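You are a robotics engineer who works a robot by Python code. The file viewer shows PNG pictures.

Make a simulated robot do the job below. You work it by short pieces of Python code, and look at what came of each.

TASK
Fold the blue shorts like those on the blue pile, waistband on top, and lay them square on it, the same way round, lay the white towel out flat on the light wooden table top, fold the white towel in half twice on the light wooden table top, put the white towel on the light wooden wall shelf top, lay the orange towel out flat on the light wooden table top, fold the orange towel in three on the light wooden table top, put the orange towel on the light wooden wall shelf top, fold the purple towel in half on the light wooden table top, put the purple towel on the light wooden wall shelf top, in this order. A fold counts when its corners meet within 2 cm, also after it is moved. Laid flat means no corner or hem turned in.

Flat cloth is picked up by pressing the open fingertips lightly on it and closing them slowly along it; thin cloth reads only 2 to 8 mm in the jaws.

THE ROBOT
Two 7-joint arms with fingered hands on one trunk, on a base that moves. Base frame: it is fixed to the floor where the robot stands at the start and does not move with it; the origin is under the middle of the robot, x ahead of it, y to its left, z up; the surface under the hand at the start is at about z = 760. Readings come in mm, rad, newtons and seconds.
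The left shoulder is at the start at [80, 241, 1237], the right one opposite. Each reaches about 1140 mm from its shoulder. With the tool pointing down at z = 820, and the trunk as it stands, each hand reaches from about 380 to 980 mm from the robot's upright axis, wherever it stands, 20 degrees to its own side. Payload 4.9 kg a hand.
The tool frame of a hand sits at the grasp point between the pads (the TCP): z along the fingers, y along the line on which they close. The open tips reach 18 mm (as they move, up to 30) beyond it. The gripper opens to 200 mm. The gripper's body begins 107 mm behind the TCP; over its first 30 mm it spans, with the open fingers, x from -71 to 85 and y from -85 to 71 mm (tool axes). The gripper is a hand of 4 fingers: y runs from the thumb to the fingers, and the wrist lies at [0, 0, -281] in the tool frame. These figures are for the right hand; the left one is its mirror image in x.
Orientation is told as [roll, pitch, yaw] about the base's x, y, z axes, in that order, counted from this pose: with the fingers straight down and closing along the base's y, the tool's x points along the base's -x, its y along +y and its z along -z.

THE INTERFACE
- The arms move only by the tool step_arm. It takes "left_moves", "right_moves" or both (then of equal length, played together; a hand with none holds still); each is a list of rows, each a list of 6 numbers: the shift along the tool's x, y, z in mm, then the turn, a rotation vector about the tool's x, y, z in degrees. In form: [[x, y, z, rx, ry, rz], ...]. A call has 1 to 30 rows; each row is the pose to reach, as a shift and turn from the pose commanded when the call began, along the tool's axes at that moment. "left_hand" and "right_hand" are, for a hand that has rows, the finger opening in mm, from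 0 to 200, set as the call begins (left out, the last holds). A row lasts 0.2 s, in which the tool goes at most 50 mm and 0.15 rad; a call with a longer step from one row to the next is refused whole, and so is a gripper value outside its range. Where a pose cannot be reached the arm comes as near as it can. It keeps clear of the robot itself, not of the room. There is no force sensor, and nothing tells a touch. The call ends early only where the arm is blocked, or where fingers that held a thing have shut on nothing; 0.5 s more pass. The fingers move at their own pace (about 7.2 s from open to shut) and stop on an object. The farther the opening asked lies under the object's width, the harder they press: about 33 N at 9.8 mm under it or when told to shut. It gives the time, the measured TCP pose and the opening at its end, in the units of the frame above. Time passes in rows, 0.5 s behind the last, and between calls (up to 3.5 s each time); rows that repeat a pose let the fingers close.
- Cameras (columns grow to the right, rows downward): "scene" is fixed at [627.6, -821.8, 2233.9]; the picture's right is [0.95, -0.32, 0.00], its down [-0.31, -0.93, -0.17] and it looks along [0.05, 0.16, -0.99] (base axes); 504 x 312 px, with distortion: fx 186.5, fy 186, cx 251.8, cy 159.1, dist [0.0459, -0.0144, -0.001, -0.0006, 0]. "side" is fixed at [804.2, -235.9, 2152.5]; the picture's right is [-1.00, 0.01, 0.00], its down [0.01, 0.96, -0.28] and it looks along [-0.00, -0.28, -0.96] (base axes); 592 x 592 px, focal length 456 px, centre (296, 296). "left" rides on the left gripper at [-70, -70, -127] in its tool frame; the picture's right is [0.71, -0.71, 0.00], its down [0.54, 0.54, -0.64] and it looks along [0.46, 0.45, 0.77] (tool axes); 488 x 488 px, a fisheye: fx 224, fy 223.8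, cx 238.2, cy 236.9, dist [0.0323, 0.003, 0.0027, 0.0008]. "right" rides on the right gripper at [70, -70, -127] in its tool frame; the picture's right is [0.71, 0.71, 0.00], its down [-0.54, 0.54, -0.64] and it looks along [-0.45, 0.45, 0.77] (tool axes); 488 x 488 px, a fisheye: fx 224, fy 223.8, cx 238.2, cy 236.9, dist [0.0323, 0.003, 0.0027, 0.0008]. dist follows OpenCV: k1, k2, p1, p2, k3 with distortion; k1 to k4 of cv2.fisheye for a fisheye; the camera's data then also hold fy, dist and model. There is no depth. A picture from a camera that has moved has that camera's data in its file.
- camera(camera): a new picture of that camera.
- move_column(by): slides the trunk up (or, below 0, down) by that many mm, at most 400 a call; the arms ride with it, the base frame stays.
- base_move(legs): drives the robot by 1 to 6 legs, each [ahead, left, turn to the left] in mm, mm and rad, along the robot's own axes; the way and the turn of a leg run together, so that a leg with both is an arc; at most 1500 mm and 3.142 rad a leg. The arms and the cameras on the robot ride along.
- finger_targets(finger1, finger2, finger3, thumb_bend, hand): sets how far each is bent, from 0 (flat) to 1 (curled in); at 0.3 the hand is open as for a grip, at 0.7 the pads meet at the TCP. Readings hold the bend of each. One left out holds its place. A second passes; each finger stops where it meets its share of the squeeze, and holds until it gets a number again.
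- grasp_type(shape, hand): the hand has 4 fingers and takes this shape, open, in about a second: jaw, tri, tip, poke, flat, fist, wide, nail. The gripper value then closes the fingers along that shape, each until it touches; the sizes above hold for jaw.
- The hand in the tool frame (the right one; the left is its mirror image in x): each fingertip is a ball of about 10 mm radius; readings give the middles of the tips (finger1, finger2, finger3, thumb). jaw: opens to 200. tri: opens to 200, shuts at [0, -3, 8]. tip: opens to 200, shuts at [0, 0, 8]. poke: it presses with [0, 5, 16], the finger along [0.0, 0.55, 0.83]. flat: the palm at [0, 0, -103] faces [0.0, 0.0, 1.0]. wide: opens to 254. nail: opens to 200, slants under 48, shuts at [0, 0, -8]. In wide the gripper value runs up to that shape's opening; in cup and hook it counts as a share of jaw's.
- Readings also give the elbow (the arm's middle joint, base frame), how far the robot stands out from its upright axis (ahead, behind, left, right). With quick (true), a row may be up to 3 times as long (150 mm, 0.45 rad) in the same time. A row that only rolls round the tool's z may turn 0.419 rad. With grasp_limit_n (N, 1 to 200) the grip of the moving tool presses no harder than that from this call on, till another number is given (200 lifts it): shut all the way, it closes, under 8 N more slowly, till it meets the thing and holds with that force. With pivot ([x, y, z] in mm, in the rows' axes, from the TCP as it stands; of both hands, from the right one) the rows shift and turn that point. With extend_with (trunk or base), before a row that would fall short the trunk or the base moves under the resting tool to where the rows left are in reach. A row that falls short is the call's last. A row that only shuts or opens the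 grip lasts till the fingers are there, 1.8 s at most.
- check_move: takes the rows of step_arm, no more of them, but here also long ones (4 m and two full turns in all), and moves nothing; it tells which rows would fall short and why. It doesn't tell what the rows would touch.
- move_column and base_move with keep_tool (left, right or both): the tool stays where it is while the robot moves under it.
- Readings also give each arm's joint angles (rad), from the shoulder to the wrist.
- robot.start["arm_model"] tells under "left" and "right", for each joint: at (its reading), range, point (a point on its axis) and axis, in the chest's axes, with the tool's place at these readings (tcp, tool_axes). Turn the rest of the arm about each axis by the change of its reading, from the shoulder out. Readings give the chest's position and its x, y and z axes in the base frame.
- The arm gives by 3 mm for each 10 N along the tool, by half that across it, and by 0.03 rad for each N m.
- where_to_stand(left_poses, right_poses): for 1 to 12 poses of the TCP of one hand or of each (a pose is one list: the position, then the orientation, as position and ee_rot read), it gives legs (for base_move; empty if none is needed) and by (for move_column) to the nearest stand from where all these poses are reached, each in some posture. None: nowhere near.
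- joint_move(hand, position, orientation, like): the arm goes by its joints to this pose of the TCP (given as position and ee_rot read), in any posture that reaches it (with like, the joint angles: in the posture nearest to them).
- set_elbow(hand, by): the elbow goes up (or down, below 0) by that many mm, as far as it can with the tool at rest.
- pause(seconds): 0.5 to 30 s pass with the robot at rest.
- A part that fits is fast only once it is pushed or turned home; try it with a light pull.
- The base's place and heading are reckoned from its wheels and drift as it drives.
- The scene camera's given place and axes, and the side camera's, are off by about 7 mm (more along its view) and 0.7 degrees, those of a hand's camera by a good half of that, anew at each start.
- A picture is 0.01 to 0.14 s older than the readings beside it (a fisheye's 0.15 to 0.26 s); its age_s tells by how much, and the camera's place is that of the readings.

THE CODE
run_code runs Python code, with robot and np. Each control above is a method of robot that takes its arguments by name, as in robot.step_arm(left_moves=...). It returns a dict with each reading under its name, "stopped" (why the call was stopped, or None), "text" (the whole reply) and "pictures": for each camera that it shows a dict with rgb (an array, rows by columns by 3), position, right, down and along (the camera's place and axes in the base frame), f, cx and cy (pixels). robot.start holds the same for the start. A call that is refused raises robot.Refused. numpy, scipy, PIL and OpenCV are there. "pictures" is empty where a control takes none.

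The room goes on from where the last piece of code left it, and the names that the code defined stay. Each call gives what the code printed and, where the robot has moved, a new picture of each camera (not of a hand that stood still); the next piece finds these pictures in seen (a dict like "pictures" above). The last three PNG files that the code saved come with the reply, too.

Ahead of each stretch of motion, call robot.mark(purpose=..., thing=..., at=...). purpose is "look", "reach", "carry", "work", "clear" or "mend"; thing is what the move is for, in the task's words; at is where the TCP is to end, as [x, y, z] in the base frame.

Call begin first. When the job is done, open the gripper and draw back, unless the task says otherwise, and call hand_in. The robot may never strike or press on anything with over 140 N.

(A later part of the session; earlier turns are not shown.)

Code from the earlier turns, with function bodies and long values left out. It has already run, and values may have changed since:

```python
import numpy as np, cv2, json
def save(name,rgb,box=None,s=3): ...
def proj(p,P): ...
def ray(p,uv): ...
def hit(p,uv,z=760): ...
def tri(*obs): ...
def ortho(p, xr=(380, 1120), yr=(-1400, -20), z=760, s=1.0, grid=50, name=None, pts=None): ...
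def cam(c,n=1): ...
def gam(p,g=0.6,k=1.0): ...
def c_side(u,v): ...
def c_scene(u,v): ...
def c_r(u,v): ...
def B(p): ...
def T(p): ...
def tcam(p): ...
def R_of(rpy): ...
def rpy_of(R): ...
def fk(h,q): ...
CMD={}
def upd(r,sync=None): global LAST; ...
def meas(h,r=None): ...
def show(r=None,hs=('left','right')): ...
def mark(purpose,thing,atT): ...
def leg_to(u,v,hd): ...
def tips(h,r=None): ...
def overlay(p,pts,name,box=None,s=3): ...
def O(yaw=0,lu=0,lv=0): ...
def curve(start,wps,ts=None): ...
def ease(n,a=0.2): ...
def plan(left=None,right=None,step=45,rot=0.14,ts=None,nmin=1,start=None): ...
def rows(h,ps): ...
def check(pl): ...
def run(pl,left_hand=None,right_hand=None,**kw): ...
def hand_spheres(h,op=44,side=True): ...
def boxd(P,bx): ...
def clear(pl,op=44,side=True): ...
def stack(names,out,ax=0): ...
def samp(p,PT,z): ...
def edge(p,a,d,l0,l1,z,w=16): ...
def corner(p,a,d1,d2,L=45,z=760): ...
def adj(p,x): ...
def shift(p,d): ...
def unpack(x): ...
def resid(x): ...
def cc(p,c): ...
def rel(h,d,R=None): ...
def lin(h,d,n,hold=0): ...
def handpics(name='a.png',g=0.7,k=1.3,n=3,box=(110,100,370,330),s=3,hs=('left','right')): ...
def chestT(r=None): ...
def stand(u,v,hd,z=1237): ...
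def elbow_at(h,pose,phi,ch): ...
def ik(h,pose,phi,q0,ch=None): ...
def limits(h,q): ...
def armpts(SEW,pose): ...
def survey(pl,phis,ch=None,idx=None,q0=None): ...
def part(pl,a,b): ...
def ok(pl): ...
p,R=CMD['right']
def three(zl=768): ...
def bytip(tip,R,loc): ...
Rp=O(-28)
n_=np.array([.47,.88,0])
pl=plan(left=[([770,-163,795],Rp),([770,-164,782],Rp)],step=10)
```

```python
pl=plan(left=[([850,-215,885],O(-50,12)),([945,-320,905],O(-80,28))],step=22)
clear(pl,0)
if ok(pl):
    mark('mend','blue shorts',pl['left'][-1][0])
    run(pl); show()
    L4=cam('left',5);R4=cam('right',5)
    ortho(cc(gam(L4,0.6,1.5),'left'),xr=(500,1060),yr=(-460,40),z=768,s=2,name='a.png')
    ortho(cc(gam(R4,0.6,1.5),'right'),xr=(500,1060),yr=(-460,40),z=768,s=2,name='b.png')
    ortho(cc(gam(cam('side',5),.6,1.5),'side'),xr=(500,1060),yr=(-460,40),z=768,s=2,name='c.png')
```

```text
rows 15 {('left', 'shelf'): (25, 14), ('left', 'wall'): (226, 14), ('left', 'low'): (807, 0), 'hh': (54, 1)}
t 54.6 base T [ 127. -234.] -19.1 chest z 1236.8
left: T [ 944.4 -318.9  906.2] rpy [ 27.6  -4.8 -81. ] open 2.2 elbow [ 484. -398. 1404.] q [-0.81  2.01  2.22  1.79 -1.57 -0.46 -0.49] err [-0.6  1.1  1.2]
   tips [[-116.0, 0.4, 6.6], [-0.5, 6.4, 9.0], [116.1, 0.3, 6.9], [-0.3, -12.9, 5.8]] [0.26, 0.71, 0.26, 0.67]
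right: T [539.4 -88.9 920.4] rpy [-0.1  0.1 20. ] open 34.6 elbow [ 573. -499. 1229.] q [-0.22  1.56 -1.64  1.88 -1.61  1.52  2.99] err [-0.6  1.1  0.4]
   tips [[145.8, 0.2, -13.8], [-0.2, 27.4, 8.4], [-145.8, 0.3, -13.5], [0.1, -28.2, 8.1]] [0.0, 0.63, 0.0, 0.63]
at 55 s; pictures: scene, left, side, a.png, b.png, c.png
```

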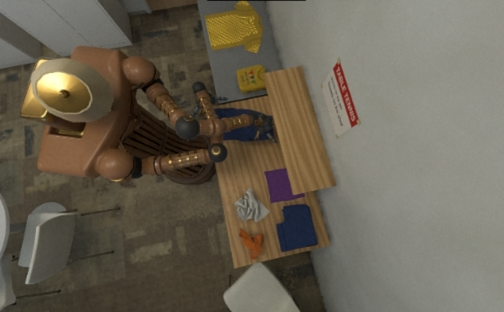

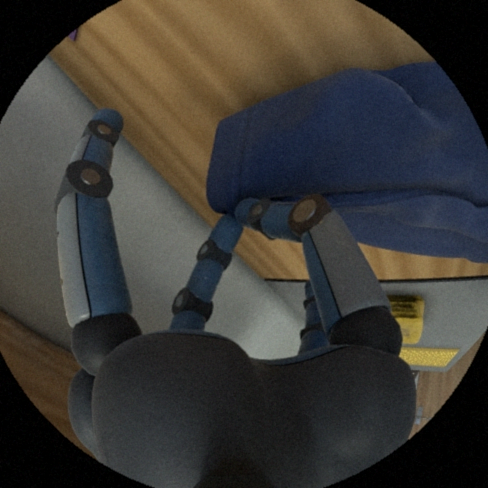

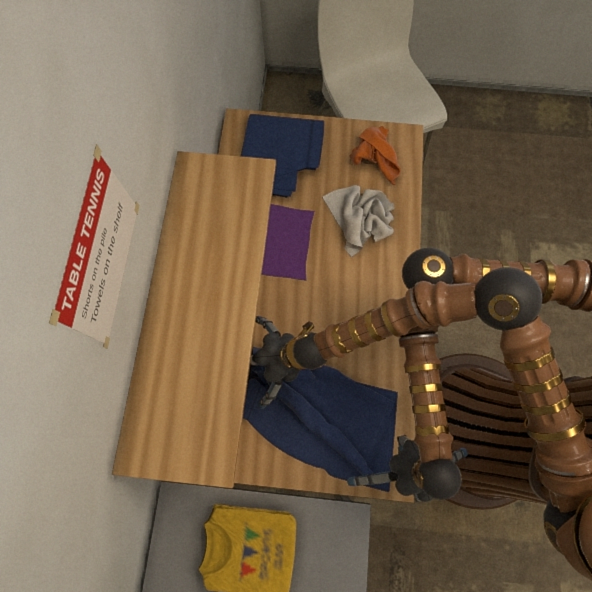

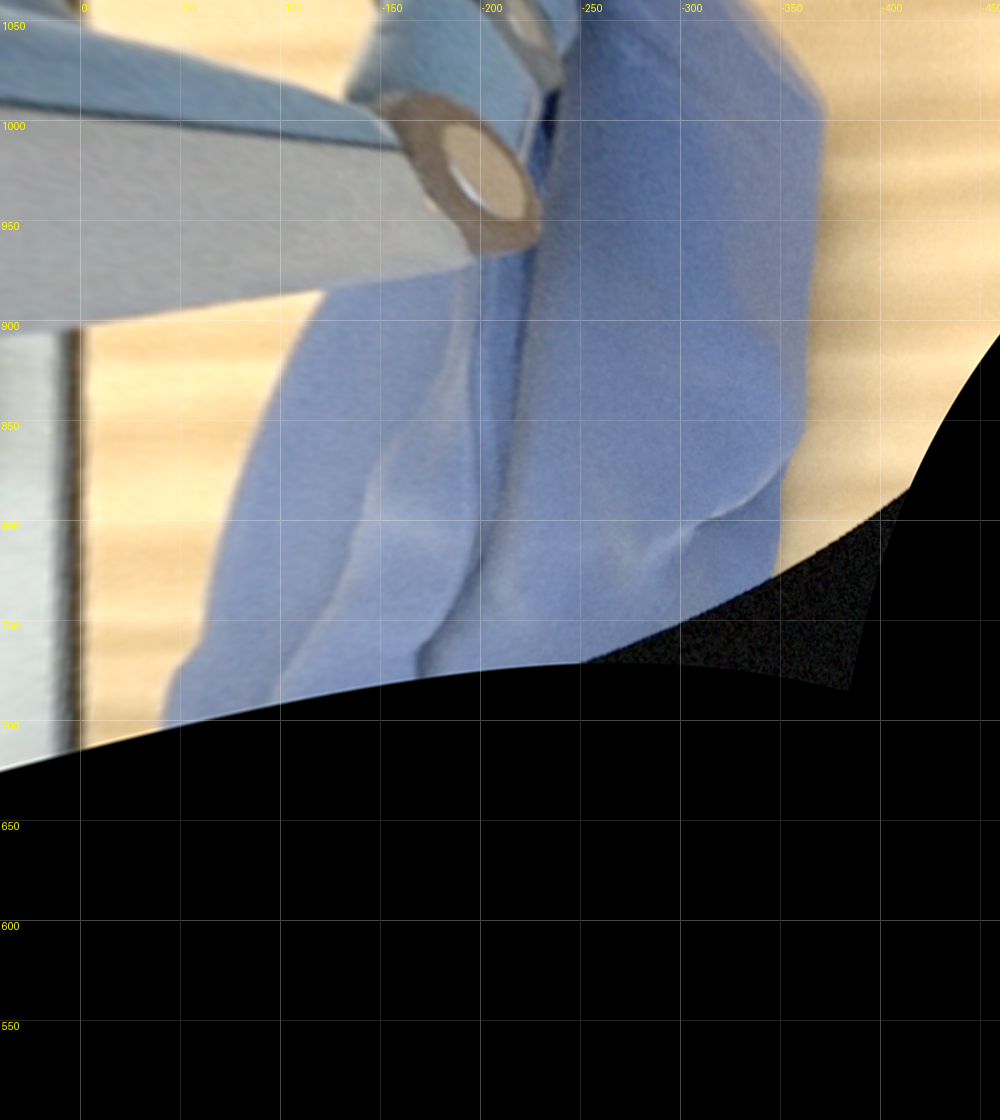

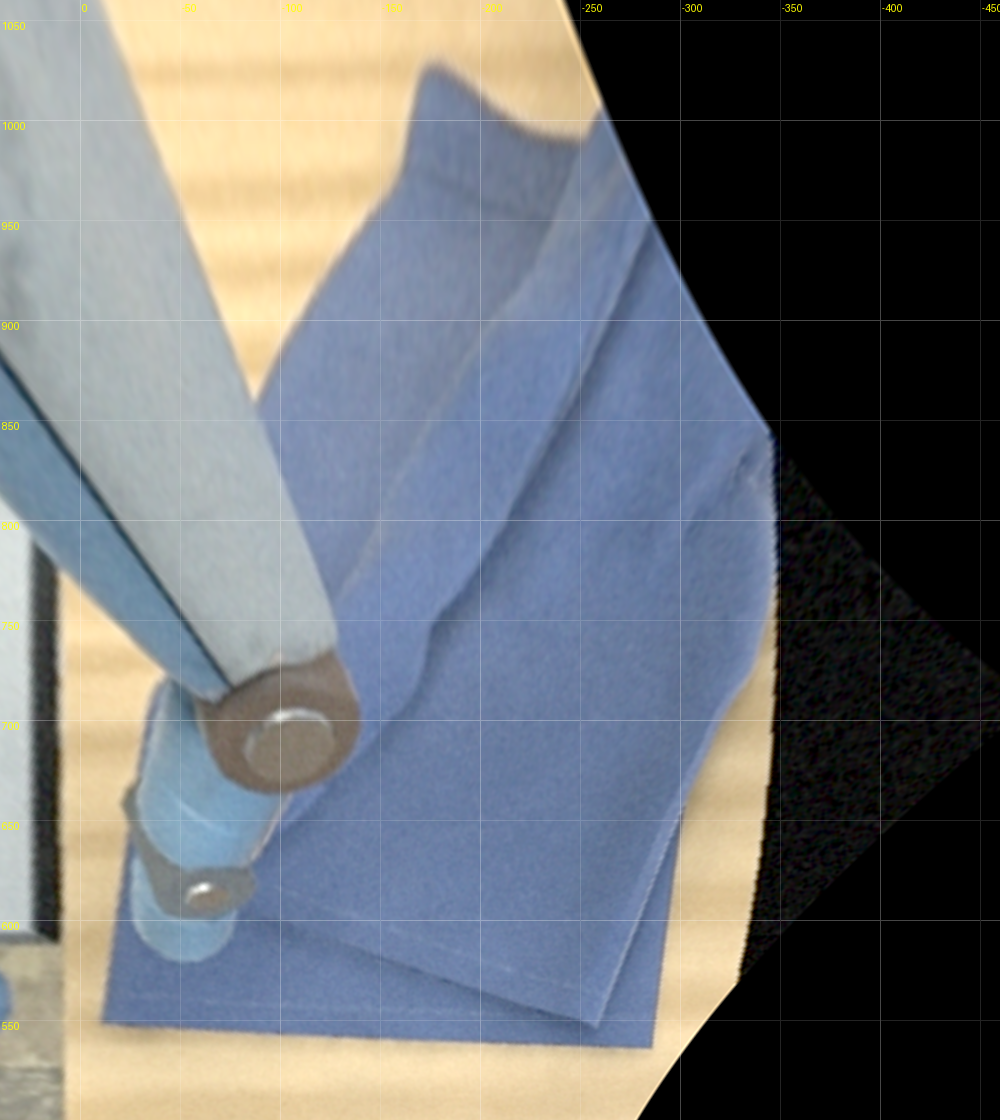

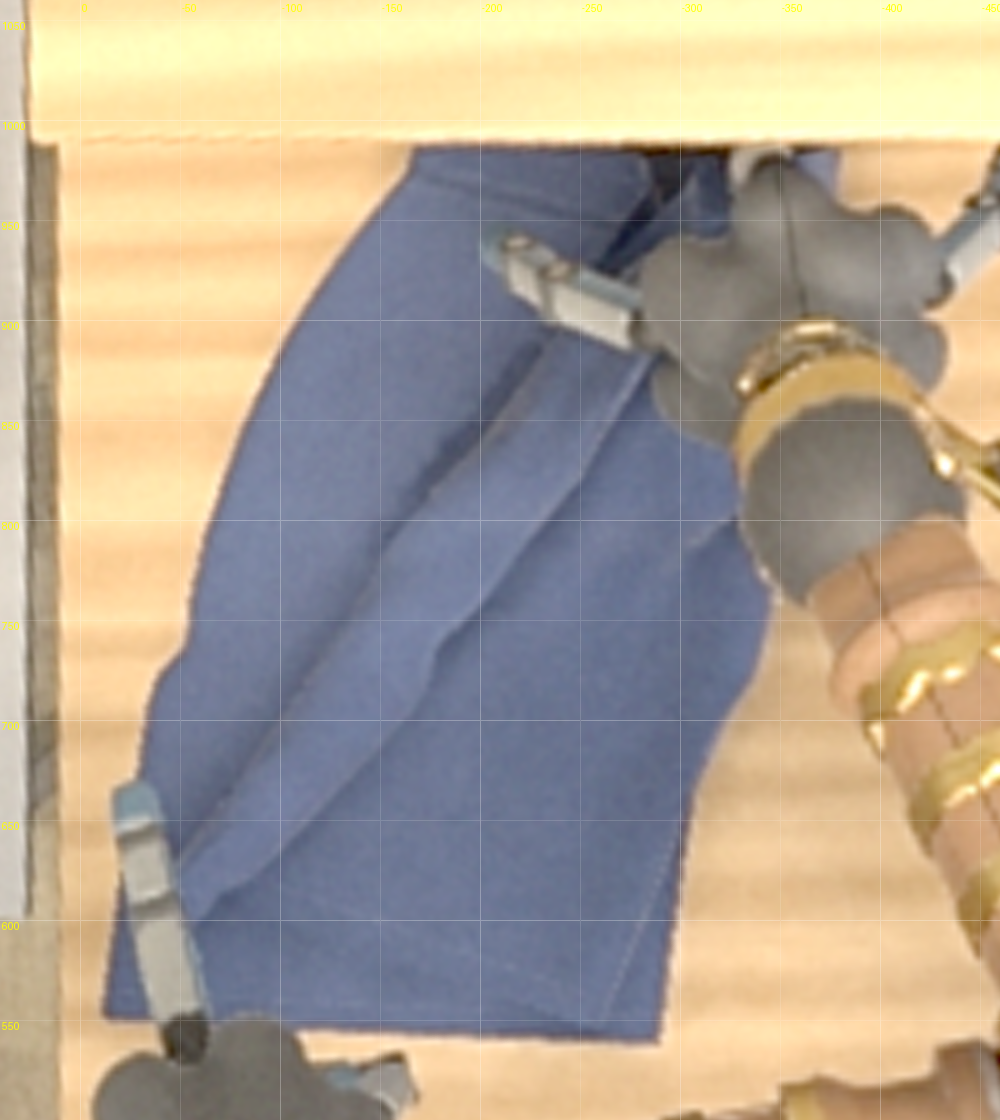

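```python
pl=plan(right=[([620,-62,835],O(57))],step=22)
clear(pl,31)
if ok(pl):
    mark('mend','blue shorts',pl['right'][-1][0])
    run(pl,right_hand=31); show(hs=['right'])
    R4=cam('right',8)
    ortho(cc(gam(R4,0.6,1.6),'right'),xr=(520,760),yr=(-200,20),z=768,s=4,grid=20,name='a.png',pts=[T(t) for t in tips('right')])
    ortho(cc(gam(cam('side',8),.6,1.6),'side'),xr=(520,760),yr=(-200,20),z=768,s=4,grid=20,name='b.png')
```

```text
rows 7 {('right', 'shelf'): (279, 6), ('right', 'wall'): (490, 6), ('right', 'low'): (811, 6), 'hh': (203, 6)}
t 57.3 base T [ 127. -234.] -19.1 chest z 1236.8
right: T [619.3 -60.5 835.3] rpy [ 0.1  0.2 57.2] open 30.7 elbow [ 570. -465. 1188.] q [-0.3   1.48 -1.73  1.59 -1.67  1.41  2.14] err [-0.7  1.5  0.3]
   tips [[145.8, 0.2, -13.8], [-0.7, 23.9, 8.3], [-145.8, 0.3, -13.5], [-0.1, -25.0, 8.1]] [0.0, 0.64, 0.0, 0.64]
at 57 s; pictures: scene, right, side, a.png, b.png
```

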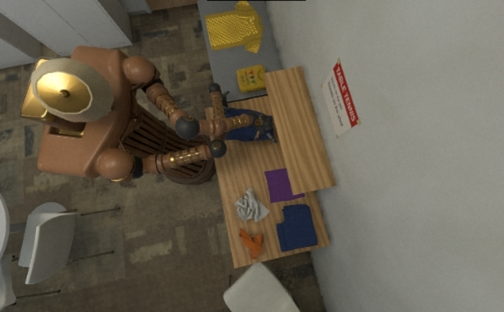

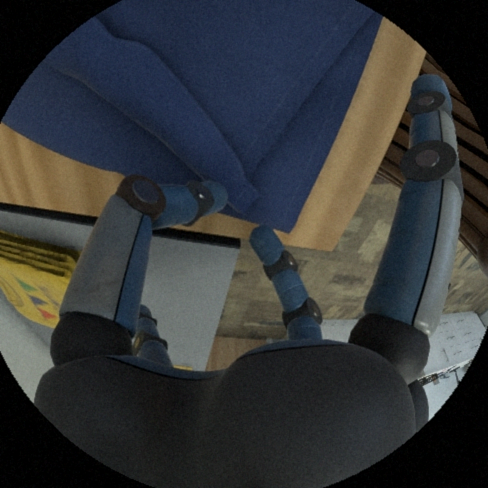

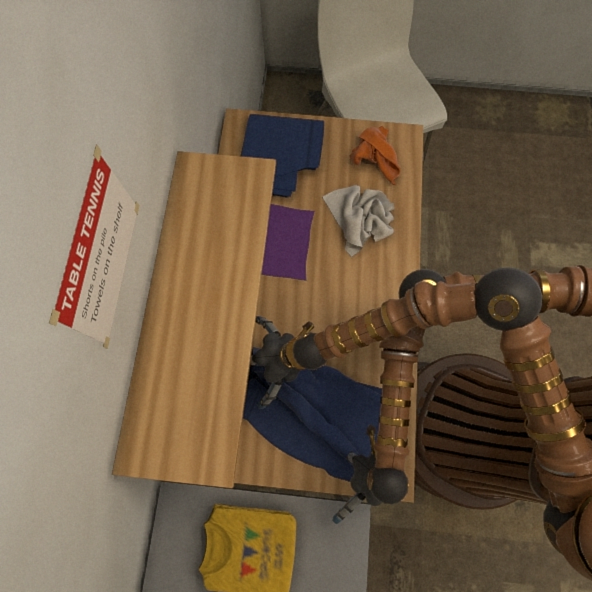

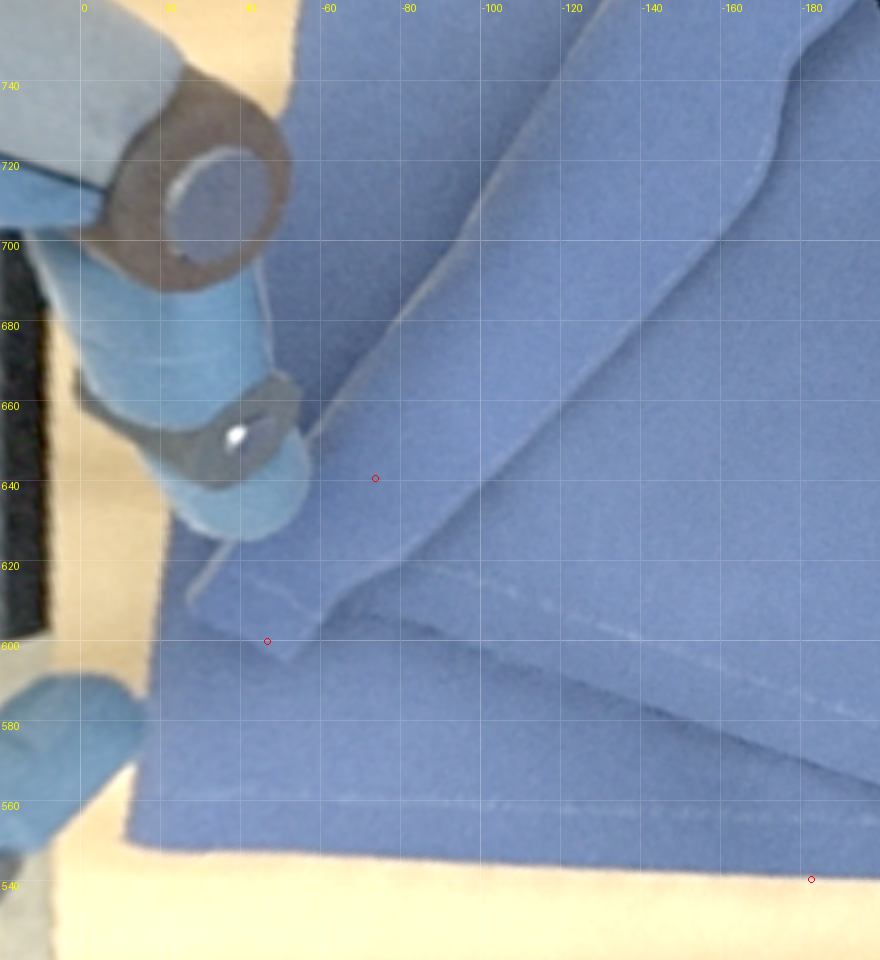

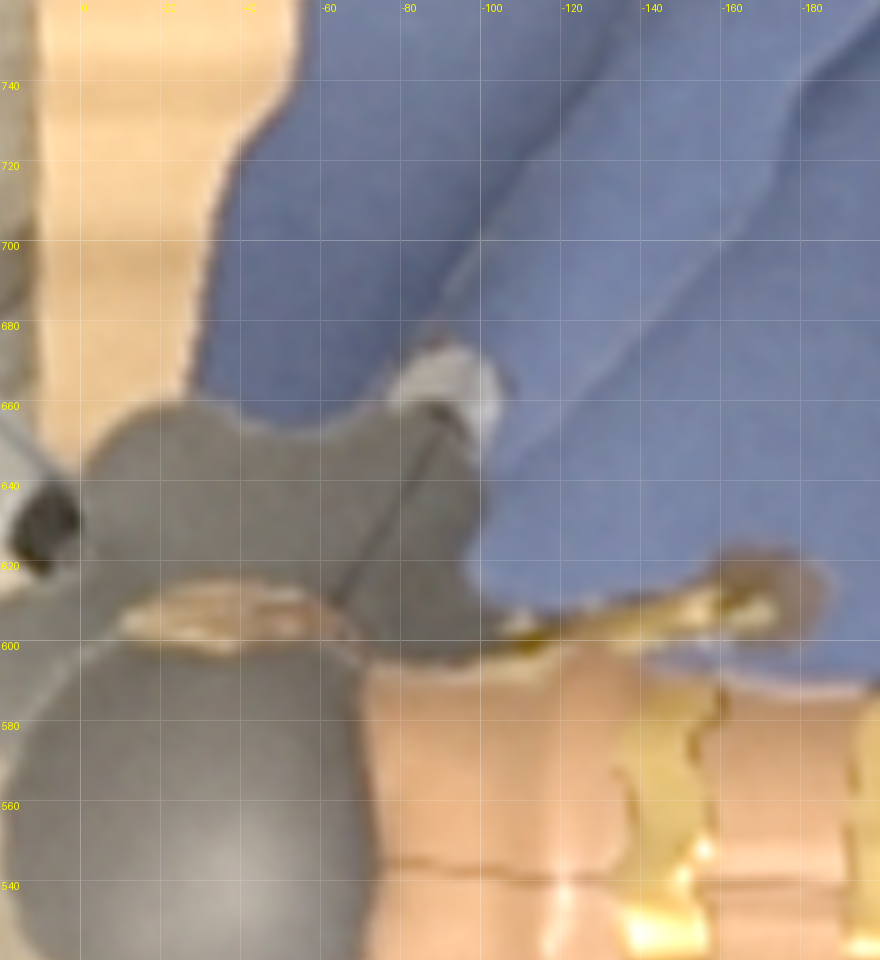

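```python
F2r=[-0.7,23.9,8.3]; Rd=O(57,12.6,-8)
pl=plan(right=[bytip([603,-57,800],Rd,F2r),bytip([603,-57,775],Rd,F2r)],step=12)
clear(pl,31); mark('mend','blue shorts',pl['right'][-1][0]); run(pl); show(hs=['right'])
pl=plan(left=[([962,-275,880],O(-88,26)),([975,-235,838],O(-95,23))],right=[bytip([583,-33,775],Rd,F2r),bytip([562,-14,775],Rd,F2r)],step=10,ts=[0,1,2])
clear(pl,31)
def three(xr=(500,1060),yr=(-420,40),s=2,z=768,g=.6,k=1.5,n=5,cams=('left','right','side'),grid=50):
    out={}
    for c,nm in zip(cams,'abc'):
        p=cam(c,n); out[c]=cc(p,c); ortho(gam(out[c],g,k),xr=xr,yr=yr,z=z,s=s,name=nm+'.png',grid=grid)
    return out
if ok(pl):
    run(pl); show(); three()
```

```text
rows 11 {('right', 'shelf'): (281, 0), ('right', 'wall'): (491, 0), ('right', 'low'): (759, 10), 'hh': (205, 0)}
t 59.8 base T [ 127. -234.] -19.1 chest z 1236.8
right: T [618.8 -67.9 788.8] rpy [-14.8  -0.2  57. ] open 31.0 elbow [ 566. -423. 1189.] q [-0.39  1.49 -1.88  1.62 -1.87  1.44  2.33] err [-1.4  1.1 -0.4]
   tips [[145.8, 0.2, -13.8], [-0.7, 23.9, 8.3], [-145.8, 0.3, -13.5], [-0.1, -25.0, 8.1]] [0.0, 0.64, 0.0, 0.64]
rows 15 {('left', 'shelf'): (25, 0), ('left', 'wall'): (183, 14), ('left', 'low'): (805, 14), ('right', 'shelf'): (325, 0), ('right', 'wall'): (494, 0), ('right', 'low'): (759, 0), 'hh': (242, 0)}
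t 63.3 base T [ 127. -234.] -19.1 chest z 1237.5
left: T [ 974.2 -233.1  838.5] rpy [ 22.8   1.8 -94.5] open 2.2 elbow [ 550. -381. 1334.] q [-0.66  1.84  2.18  1.72 -1.44 -0.64 -0.91] err [-0.8  1.9  0.5]
   tips [[-116.0, 0.4, 6.6], [-0.5, 6.4, 9.0], [116.1, 0.3, 6.9], [-0.3, -12.9, 5.8]] [0.26, 0.71, 0.26, 0.67]
right: T [578.2 -24.6 789.5] rpy [-14.8  -0.2  57. ] open 31.0 elbow [ 557. -380. 1184.] q [-0.49  1.48 -1.86  1.6  -1.87  1.47  2.4 ] err [-0.9  1.5  0.3]
   tips [[145.8, 0.2, -13.8], [-0.7, 23.9, 8.3], [-145.8, 0.3, -13.5], [-0.1, -25.0, 8.1]] [0.0, 0.64, 0.0, 0.63]
at 63 s; pictures: scene, right, left, side, a.png, b.png, c.png
```

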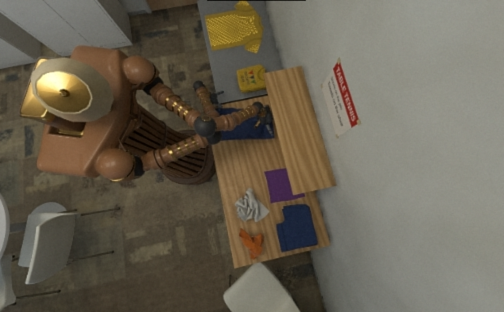

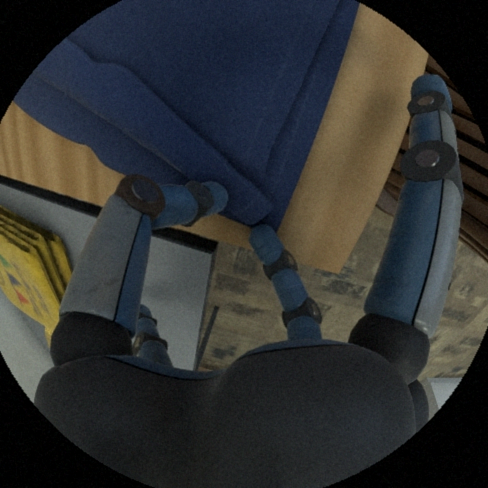

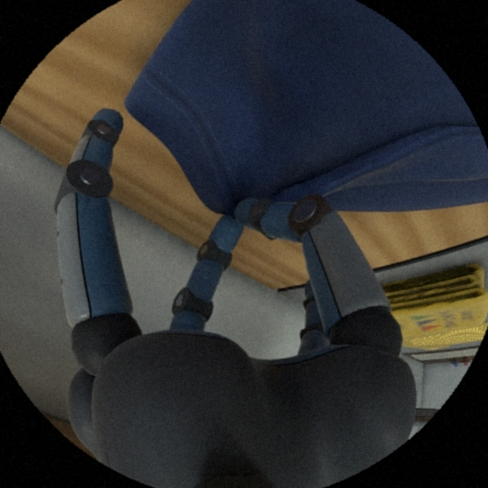

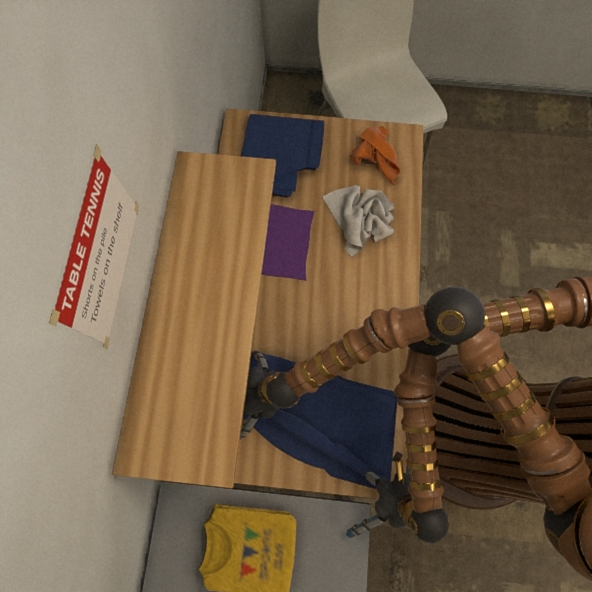

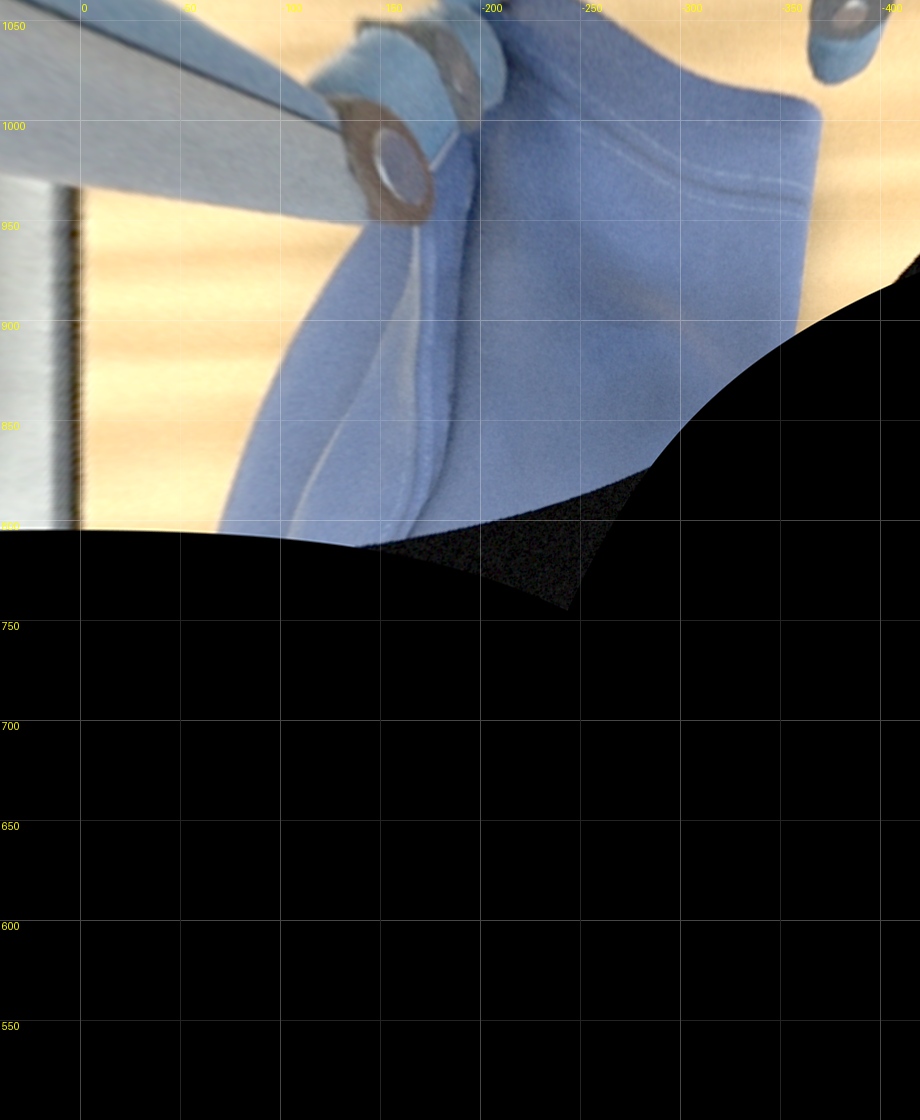

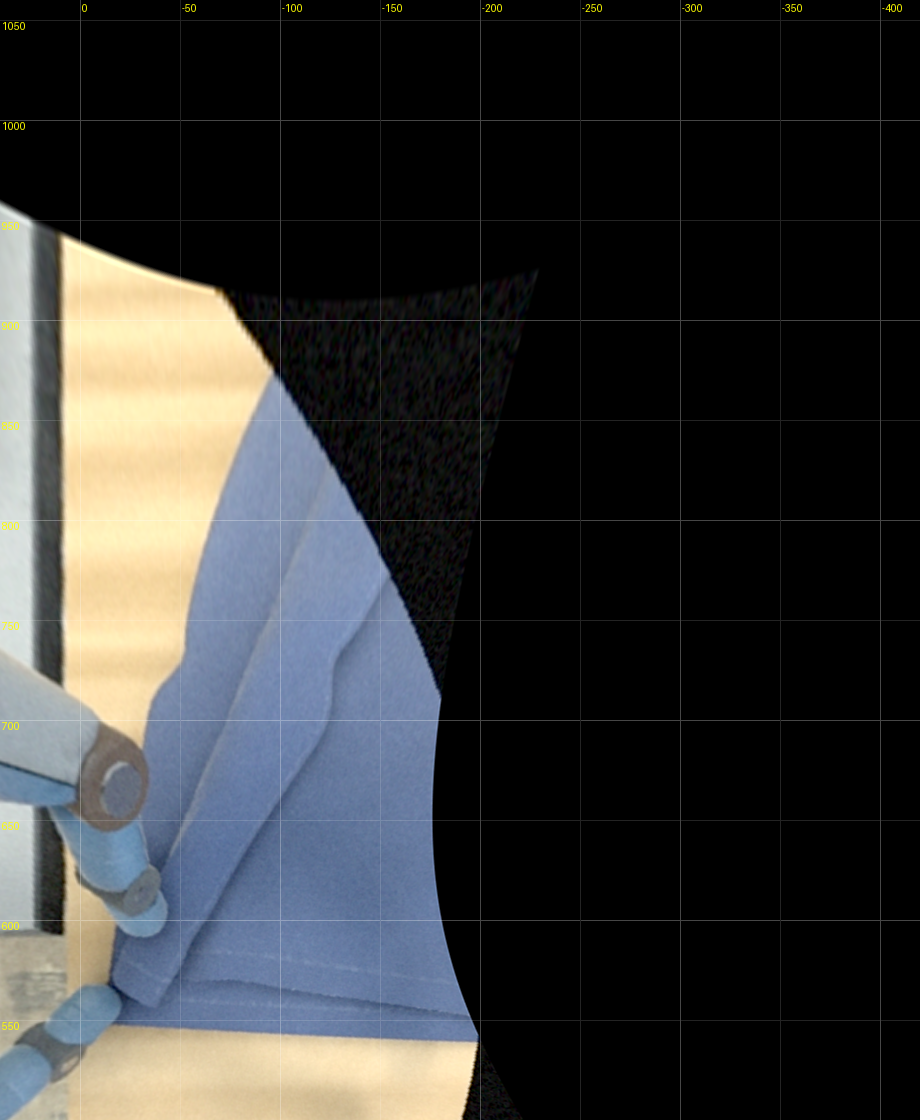

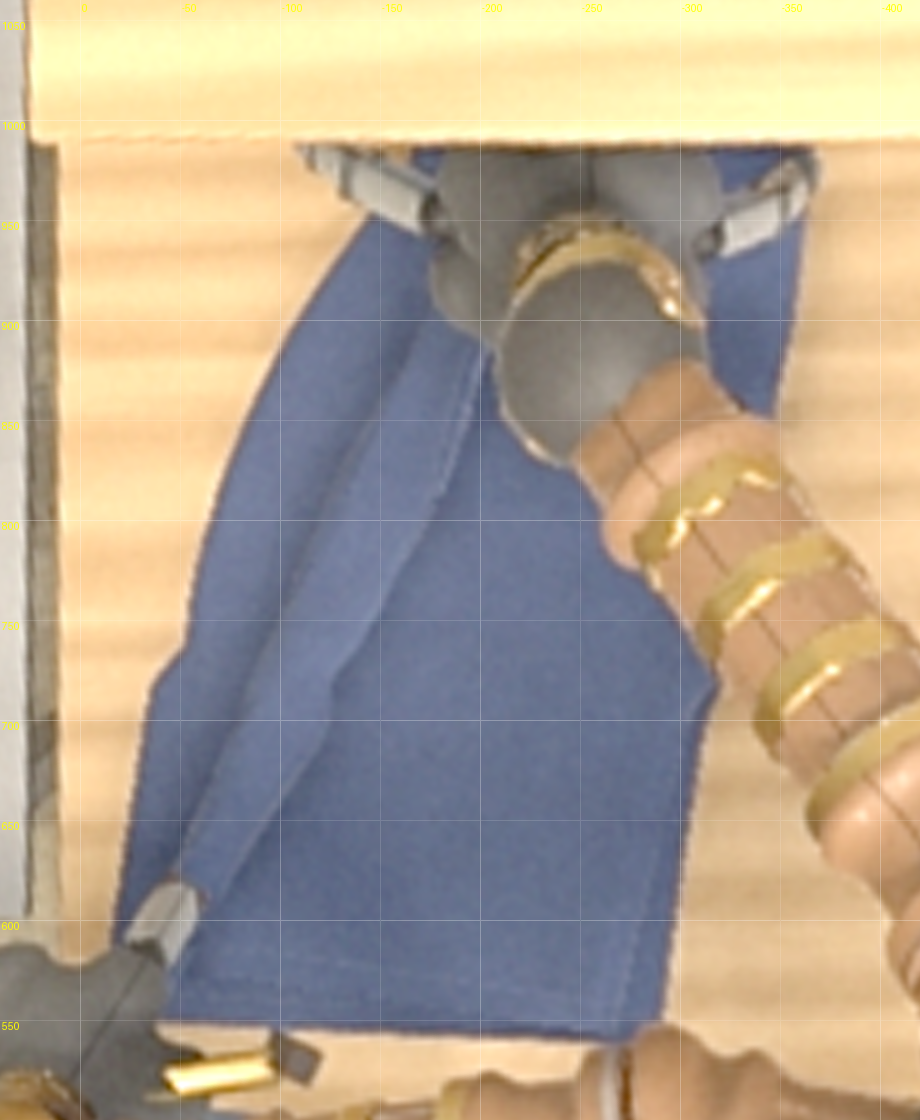

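```python
pl=plan(left=[([976,-226,815],O(-95,21)),([976,-221,793],O(-95,20))],right=[([580,-30,815],O(52,6,-4)),([590,-60,850],O(40))],step=10,ts=[0,1,2])
clear(pl,0); mark('mend','blue shorts',pl['left'][-1][0]); run(pl,right_hand=14)
p,R=CMD['left']
pl=plan(left=[(p+[0,0,1],R),([965,-221,850],O(-90,23))],nmin=10,ts=[0,1,2.2]); clear(pl,30)
run(pl,left_hand=30); show(); V=three()
```

```text
rows 13 {('left', 'shelf'): (28, 5), ('left', 'wall'): (188, 12), ('left', 'low'): (766, 12), ('right', 'shelf'): (301, 12), ('right', 'wall'): (488, 12), ('right', 'low'): (765, 0), 'hh': (228, 12)}
STOPPED: stopped in row 8 (right hand): the held thing left the tool; the commanded pose is now the measured one
!! short ['left', 'right'] time: 65.2
left_position: [946.4, -325.7, 811.7]
left_ee_rot: [0.367, 0.033, -1.756]
left_opening: 2.2
left_shape: tip
left_bend: [0.26, 0.71, 0.26, 0.67]
left_fingertips: [[-116.0, 0.4, 6.6], [-0.5, 6.4, 9.0], [116.1, 0.3, 6.9], [-0.3, -12.9, 5.8]]
left_joint angles: [-0.627, 1.792, 2.187, 1.677, -1.435, -0.656, -0.899]
left_elbow: [520.0, -434.0, 1312.0]
right_position: [573.4, -91.9, 820.7]
right_ee_rot: [-0.105, -0.012, 0.778]
right_opening: 14.7
right_shape: tip
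right_bend: [0.0, 0.68, 0.0, 0.67]
right_fingertips: [[140.5, 0.1, -8.3], [-0.5, 15.8, 7.5], [-145.7, 0.0, -13.2], [0.1, -15.9, 7.3]]
right_joint angles: [-0.398, 1.473, -1.772, 1.627, -1.766, 1.447, 2.412]
right_elbow: [518.0, 
t 65.2 base T [ 127. -234.] -19.1 chest z 1237.5
left: T [ 975.5 -223.7  811.7] rpy [ 21.    1.9 -94.5] open 2.2 elbow [ 563. -377. 1312.] q [-0.63  1.79  2.19  1.68 -1.44 -0.66 -0.9 ] err [-0.5 -2.7 18.7]
   tips [[-116.0, 0.4, 6.6], [-0.5, 6.4, 9.0], [116.1, 0.3, 6.9], [-0.3, -12.9, 5.8]] [0.26, 0.71, 0.26, 0.67]
right: T [579.9 -30.7 820.7] rpy [-6.  -0.7 50.6] open 14.7 elbow [ 566. -421. 1186.] q [-0.4   1.47 -1.77  1.63 -1.77  1.45  2.41] err [-10.1  29.3 -29.3]
   tips [[140.5, 0.1, -8.3], [-0.5, 15.8, 7.5], [-145.7, 0.0, -13.2], [0.1, -15.9, 7.3]] [0.0, 0.68, 0.0, 0.67]
Traceback (most recent call last):
  File "code31", line 3, in <module>
    clear(pl,0); mark('mend','blue shorts',pl['left'][-1][0]); run(pl,right_hand=14)
                                                               ~~~^^^^^^^^^^^^^^^^^^
  File "code7", line 54, in run
    raise RuntimeError('move ended short')
RuntimeError: move ended short
at 65 s; pictures: scene, right, left, side
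```

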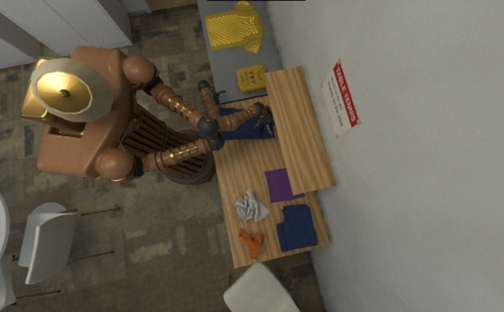

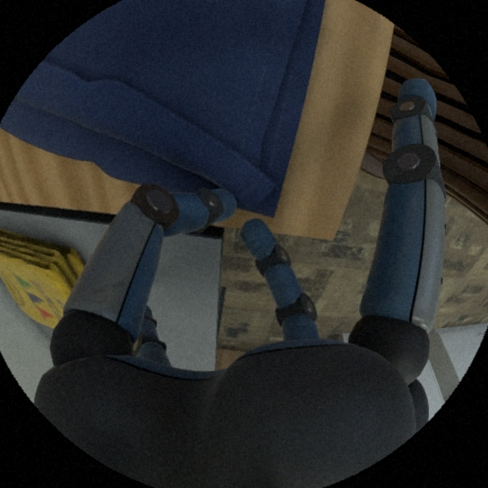

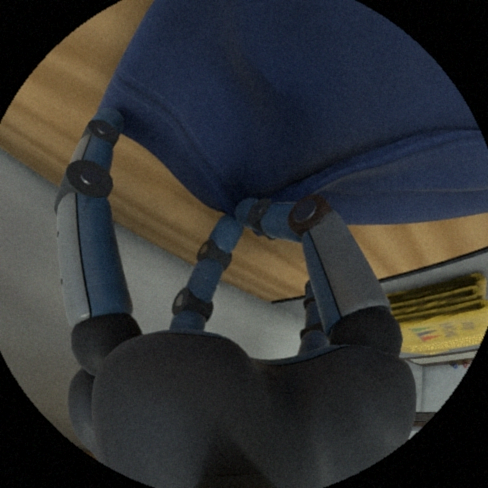

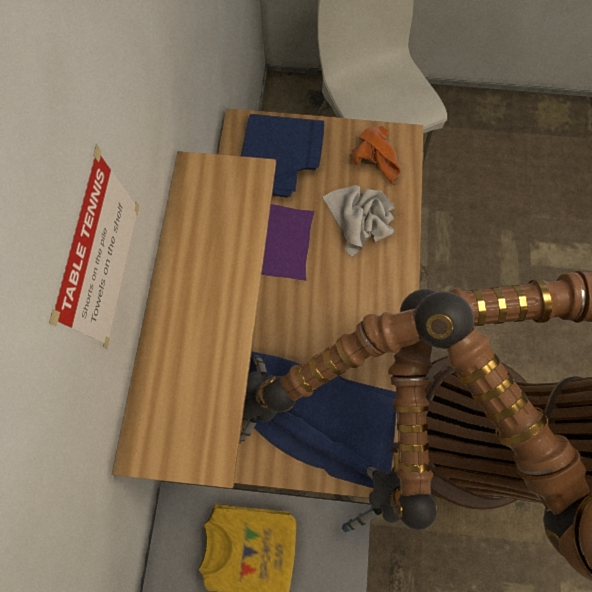

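```python
pl=plan(left=[([976,-221,800],O(-95,20))],step=6); run(pl)
p,R=CMD['left']
pl=plan(left=[(p+[0,0,1],R),([968,-221,855],O(-90,24))],right=[([582,-32,832],O(48,2,-2)),([590,-70,870],O(35))],nmin=10,ts=[0,1,2.2]); clear(pl,30)
run(pl,left_hand=24); show(); V=three()
```

```text
rows 10 {('left', 'shelf'): (27, 4), ('left', 'wall'): (179, 0), ('left', 'low'): (768, 0), ('right', 'shelf'): (295, 9), ('right', 'wall'): (480, 9), ('right', 'low'): (795, 0), 'hh': (212, 9)}
t 68.8 base T [ 127. -234.] -19.1 chest z 1236.6
left: T [ 967.7 -221.2  855.3] rpy [ 24.   -0.2 -89.8] open 25.0 elbow [ 541. -387. 1338.] q [-0.69  1.85  2.13  1.77 -1.38 -0.67 -0.88] err [-0.3 -0.2  0.3]
   tips [[-145.4, 0.1, -13.5], [0.3, 21.7, 7.8], [146.6, 0.2, -13.1], [-0.1, -21.2, 8.1]] [0.0, 0.65, 0.0, 0.65]
right: T [590.1 -70.3 869.9] rpy [ 0.  -0.2 35.1] open 14.7 elbow [ 572. -482. 1198.] q [-0.26  1.5  -1.68  1.71 -1.67  1.47  2.6 ] err [ 0.1 -0.3 -0.1]
   tips [[145.7, 0.9, -13.2], [-0.5, 15.8, 7.5], [-146.0, -0.1, -13.1], [0.1, -15.9, 7.3]] [0.0, 0.67, 0.0, 0.67]
at 69 s; pictures: scene, right, left, side, a.png, b.png, c.png
```

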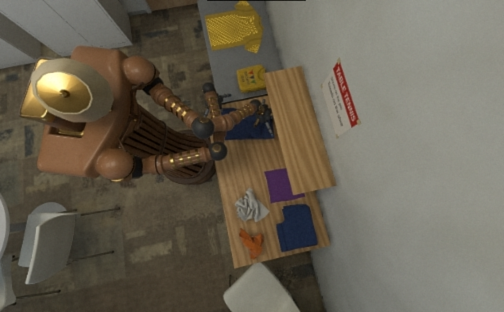

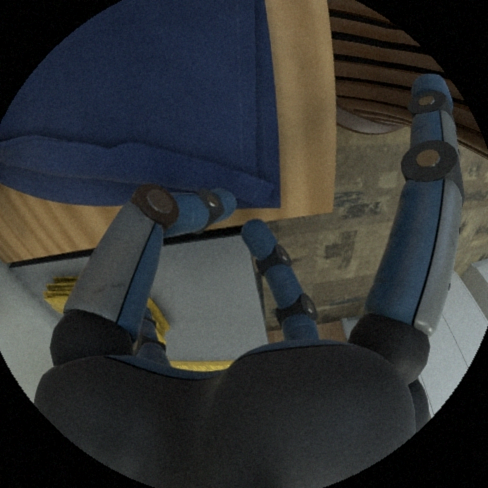

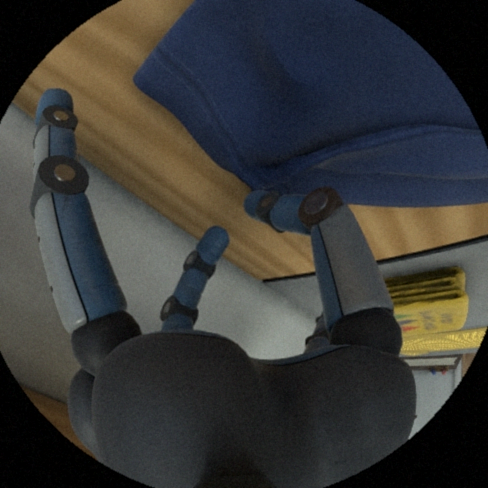

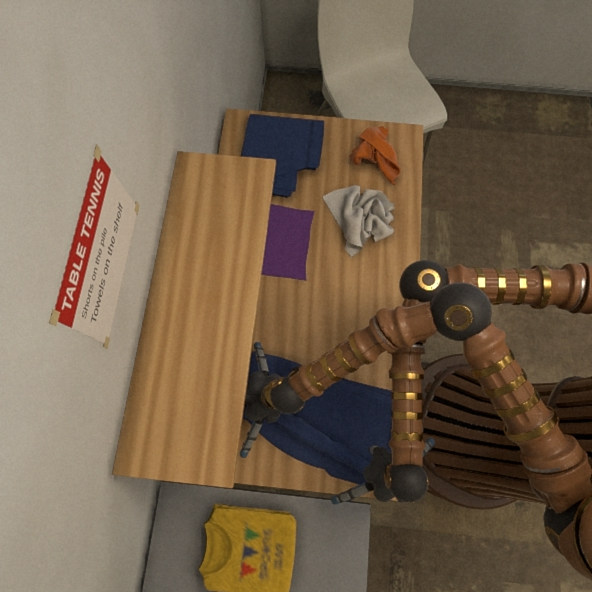

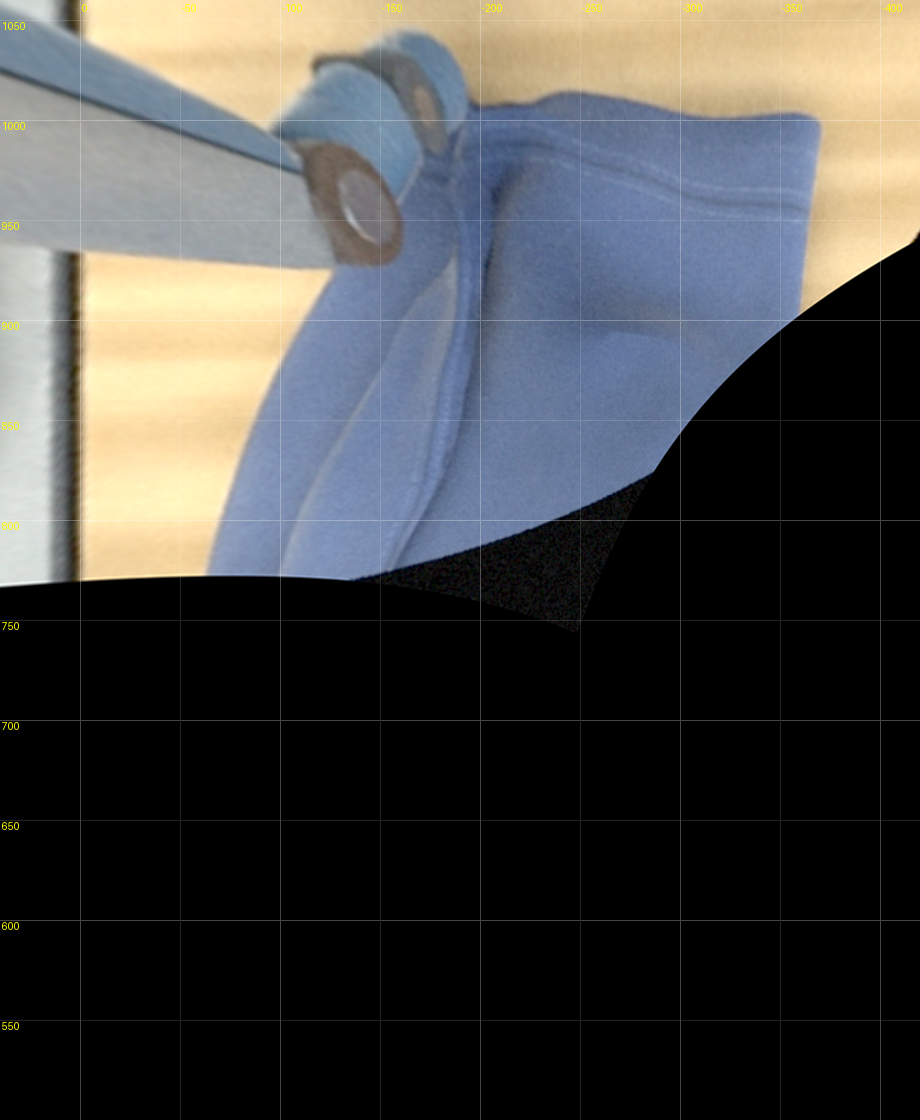

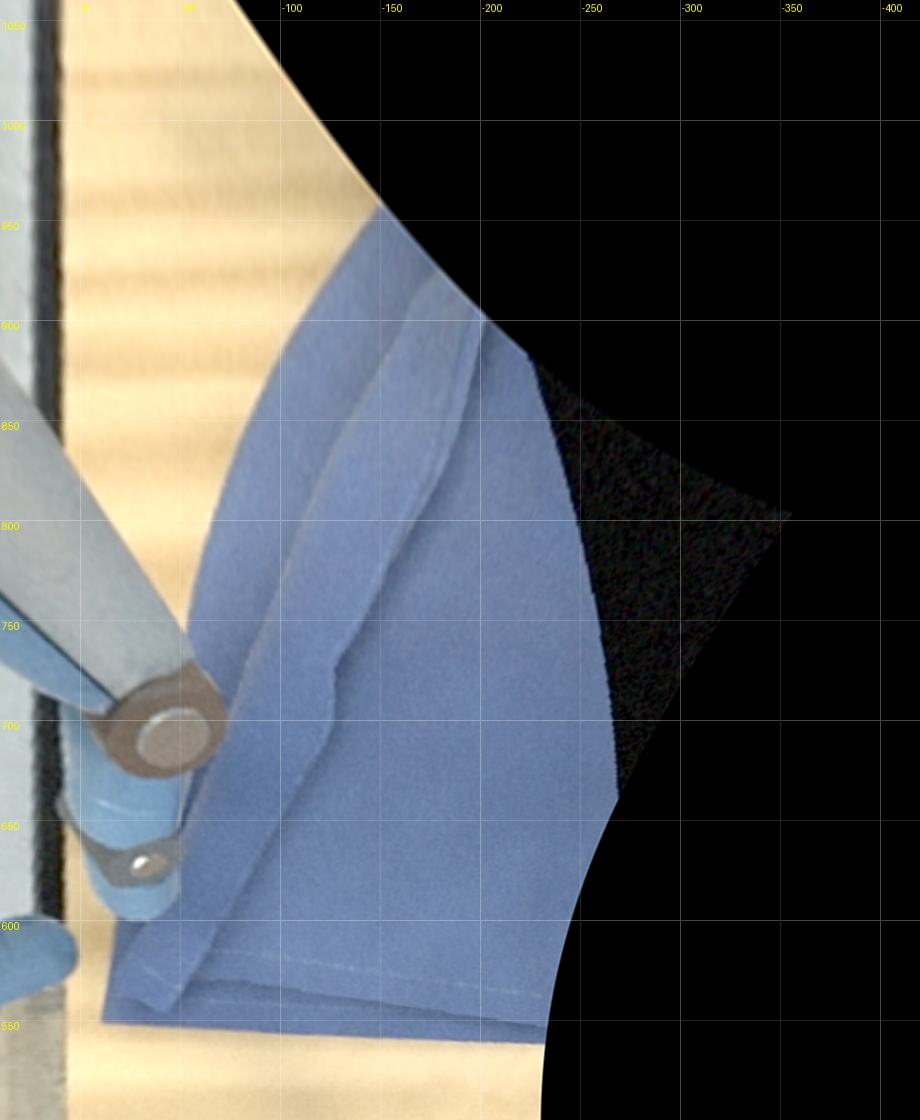

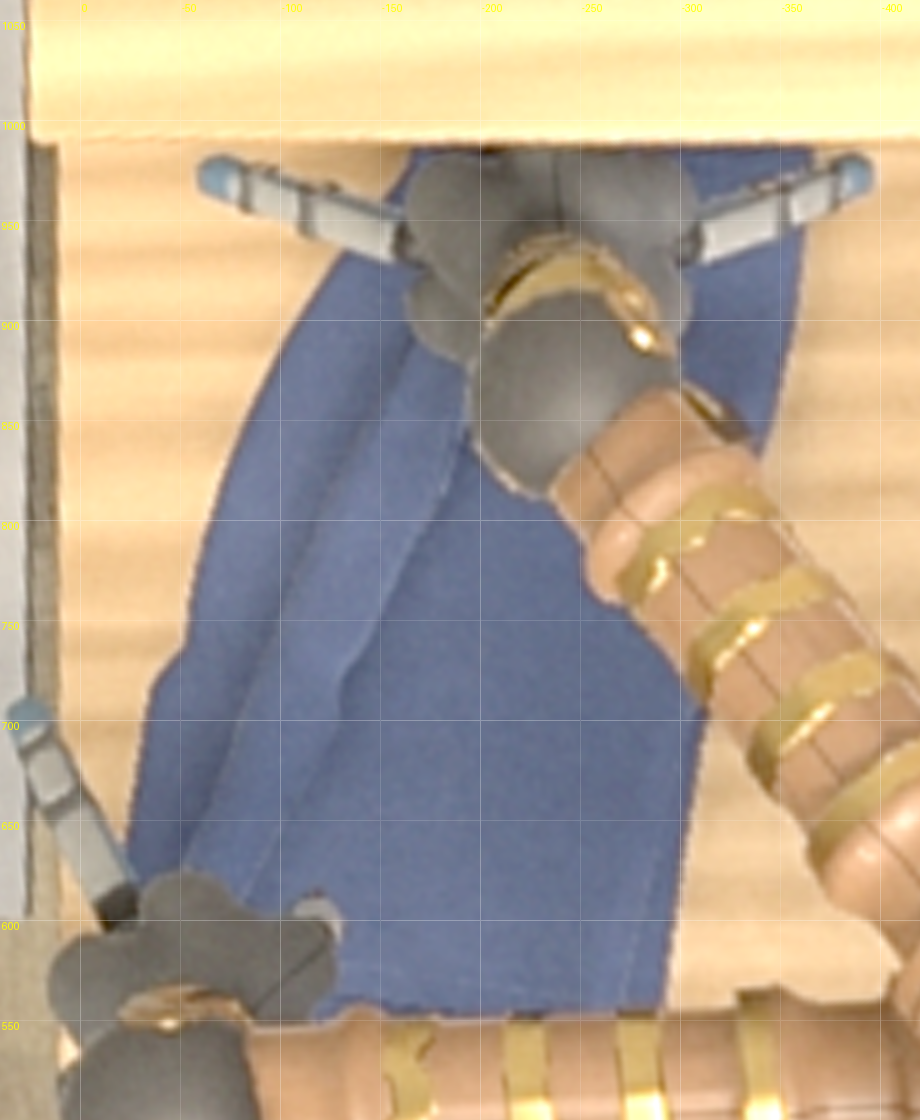

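```python
n_=np.array([.45,.89,0]); Rs=O(-27,.5,1.0)
c=np.array([770,-145,0])-21.5*n_
pl=plan(left=[([870,-195,880],O(-60,10)),(c+[0,0,840],Rs),(c+[0,0,783],Rs)],right=[([560,-200,880],O(30)),([550,-265,860],O(25)),([550,-270,850],O(25))],step=24,ts=[0,120,240,320])
clear(pl,24)
if ok(pl):
    mark('mend','blue shorts',pl['left'][-1][0]); run(pl); show()
    run({'left':lin('left',n_*40,17,1)},left_hand=119); show(hs=['left']); V=three()
```

```text
rows 21 {('left', 'shelf'): (42, 1), ('left', 'wall'): (196, 0), ('left', 'low'): (759, 20), ('right', 'shelf'): (297, 0), ('right', 'wall'): (482, 0), ('right', 'low'): (826, 20), 'hh': (27, 20)}
t 74.0 base T [ 127. -234.] -19.1 chest z 1237.7
left: T [ 759.5 -165.2  784.2] rpy [  1.5   0.  -27. ] open 23.7 elbow [ 511. -415. 1300.] q [-0.78  1.76  2.14  2.05 -1.48 -0.96  0.18] err [-0.8 -1.   1.2]
   tips [[-145.4, 0.1, -13.5], [-0.3, 20.9, 8.1], [146.6, 0.2, -13.1], [-0.1, -21.2, 8.1]] [0.0, 0.66, 0.0, 0.65]
right: T [ 550.  -269.4  849.7] rpy [-0.  -0.2 25.1] open 14.7 elbow [ 530. -678. 1195.] q [ 0.19  1.49 -1.78  2.14 -1.76  1.44  2.77] err [-0.   0.6 -0.3]
   tips [[145.7, 0.9, -13.2], [-0.5, 15.8, 7.5], [-146.0, -0.1, -13.1], [0.1, -15.9, 7.3]] [0.0, 0.67, 0.0, 0.67]
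t 78.6 base T [ 127. -234.] -19.1 chest z 1236.7
left: T [ 778.  -127.7  783.2] rpy [  1.2   0.  -27. ] open 88.6 elbow [ 544. -395. 1292.] q [-0.69  1.74  2.12  2.03 -1.48 -0.98  0.12] err [-0.3  0.8  0.2]
   tips [[-141.0, 0.0, -9.0], [0.3, 50.8, 6.8], [141.5, -0.2, -11.9], [0.2, -54.9, 7.9]] [0.0, 0.54, 0.0, 0.52]
at 79 s; pictures: scene, right, left, side, a.png, b.png, c.png
```

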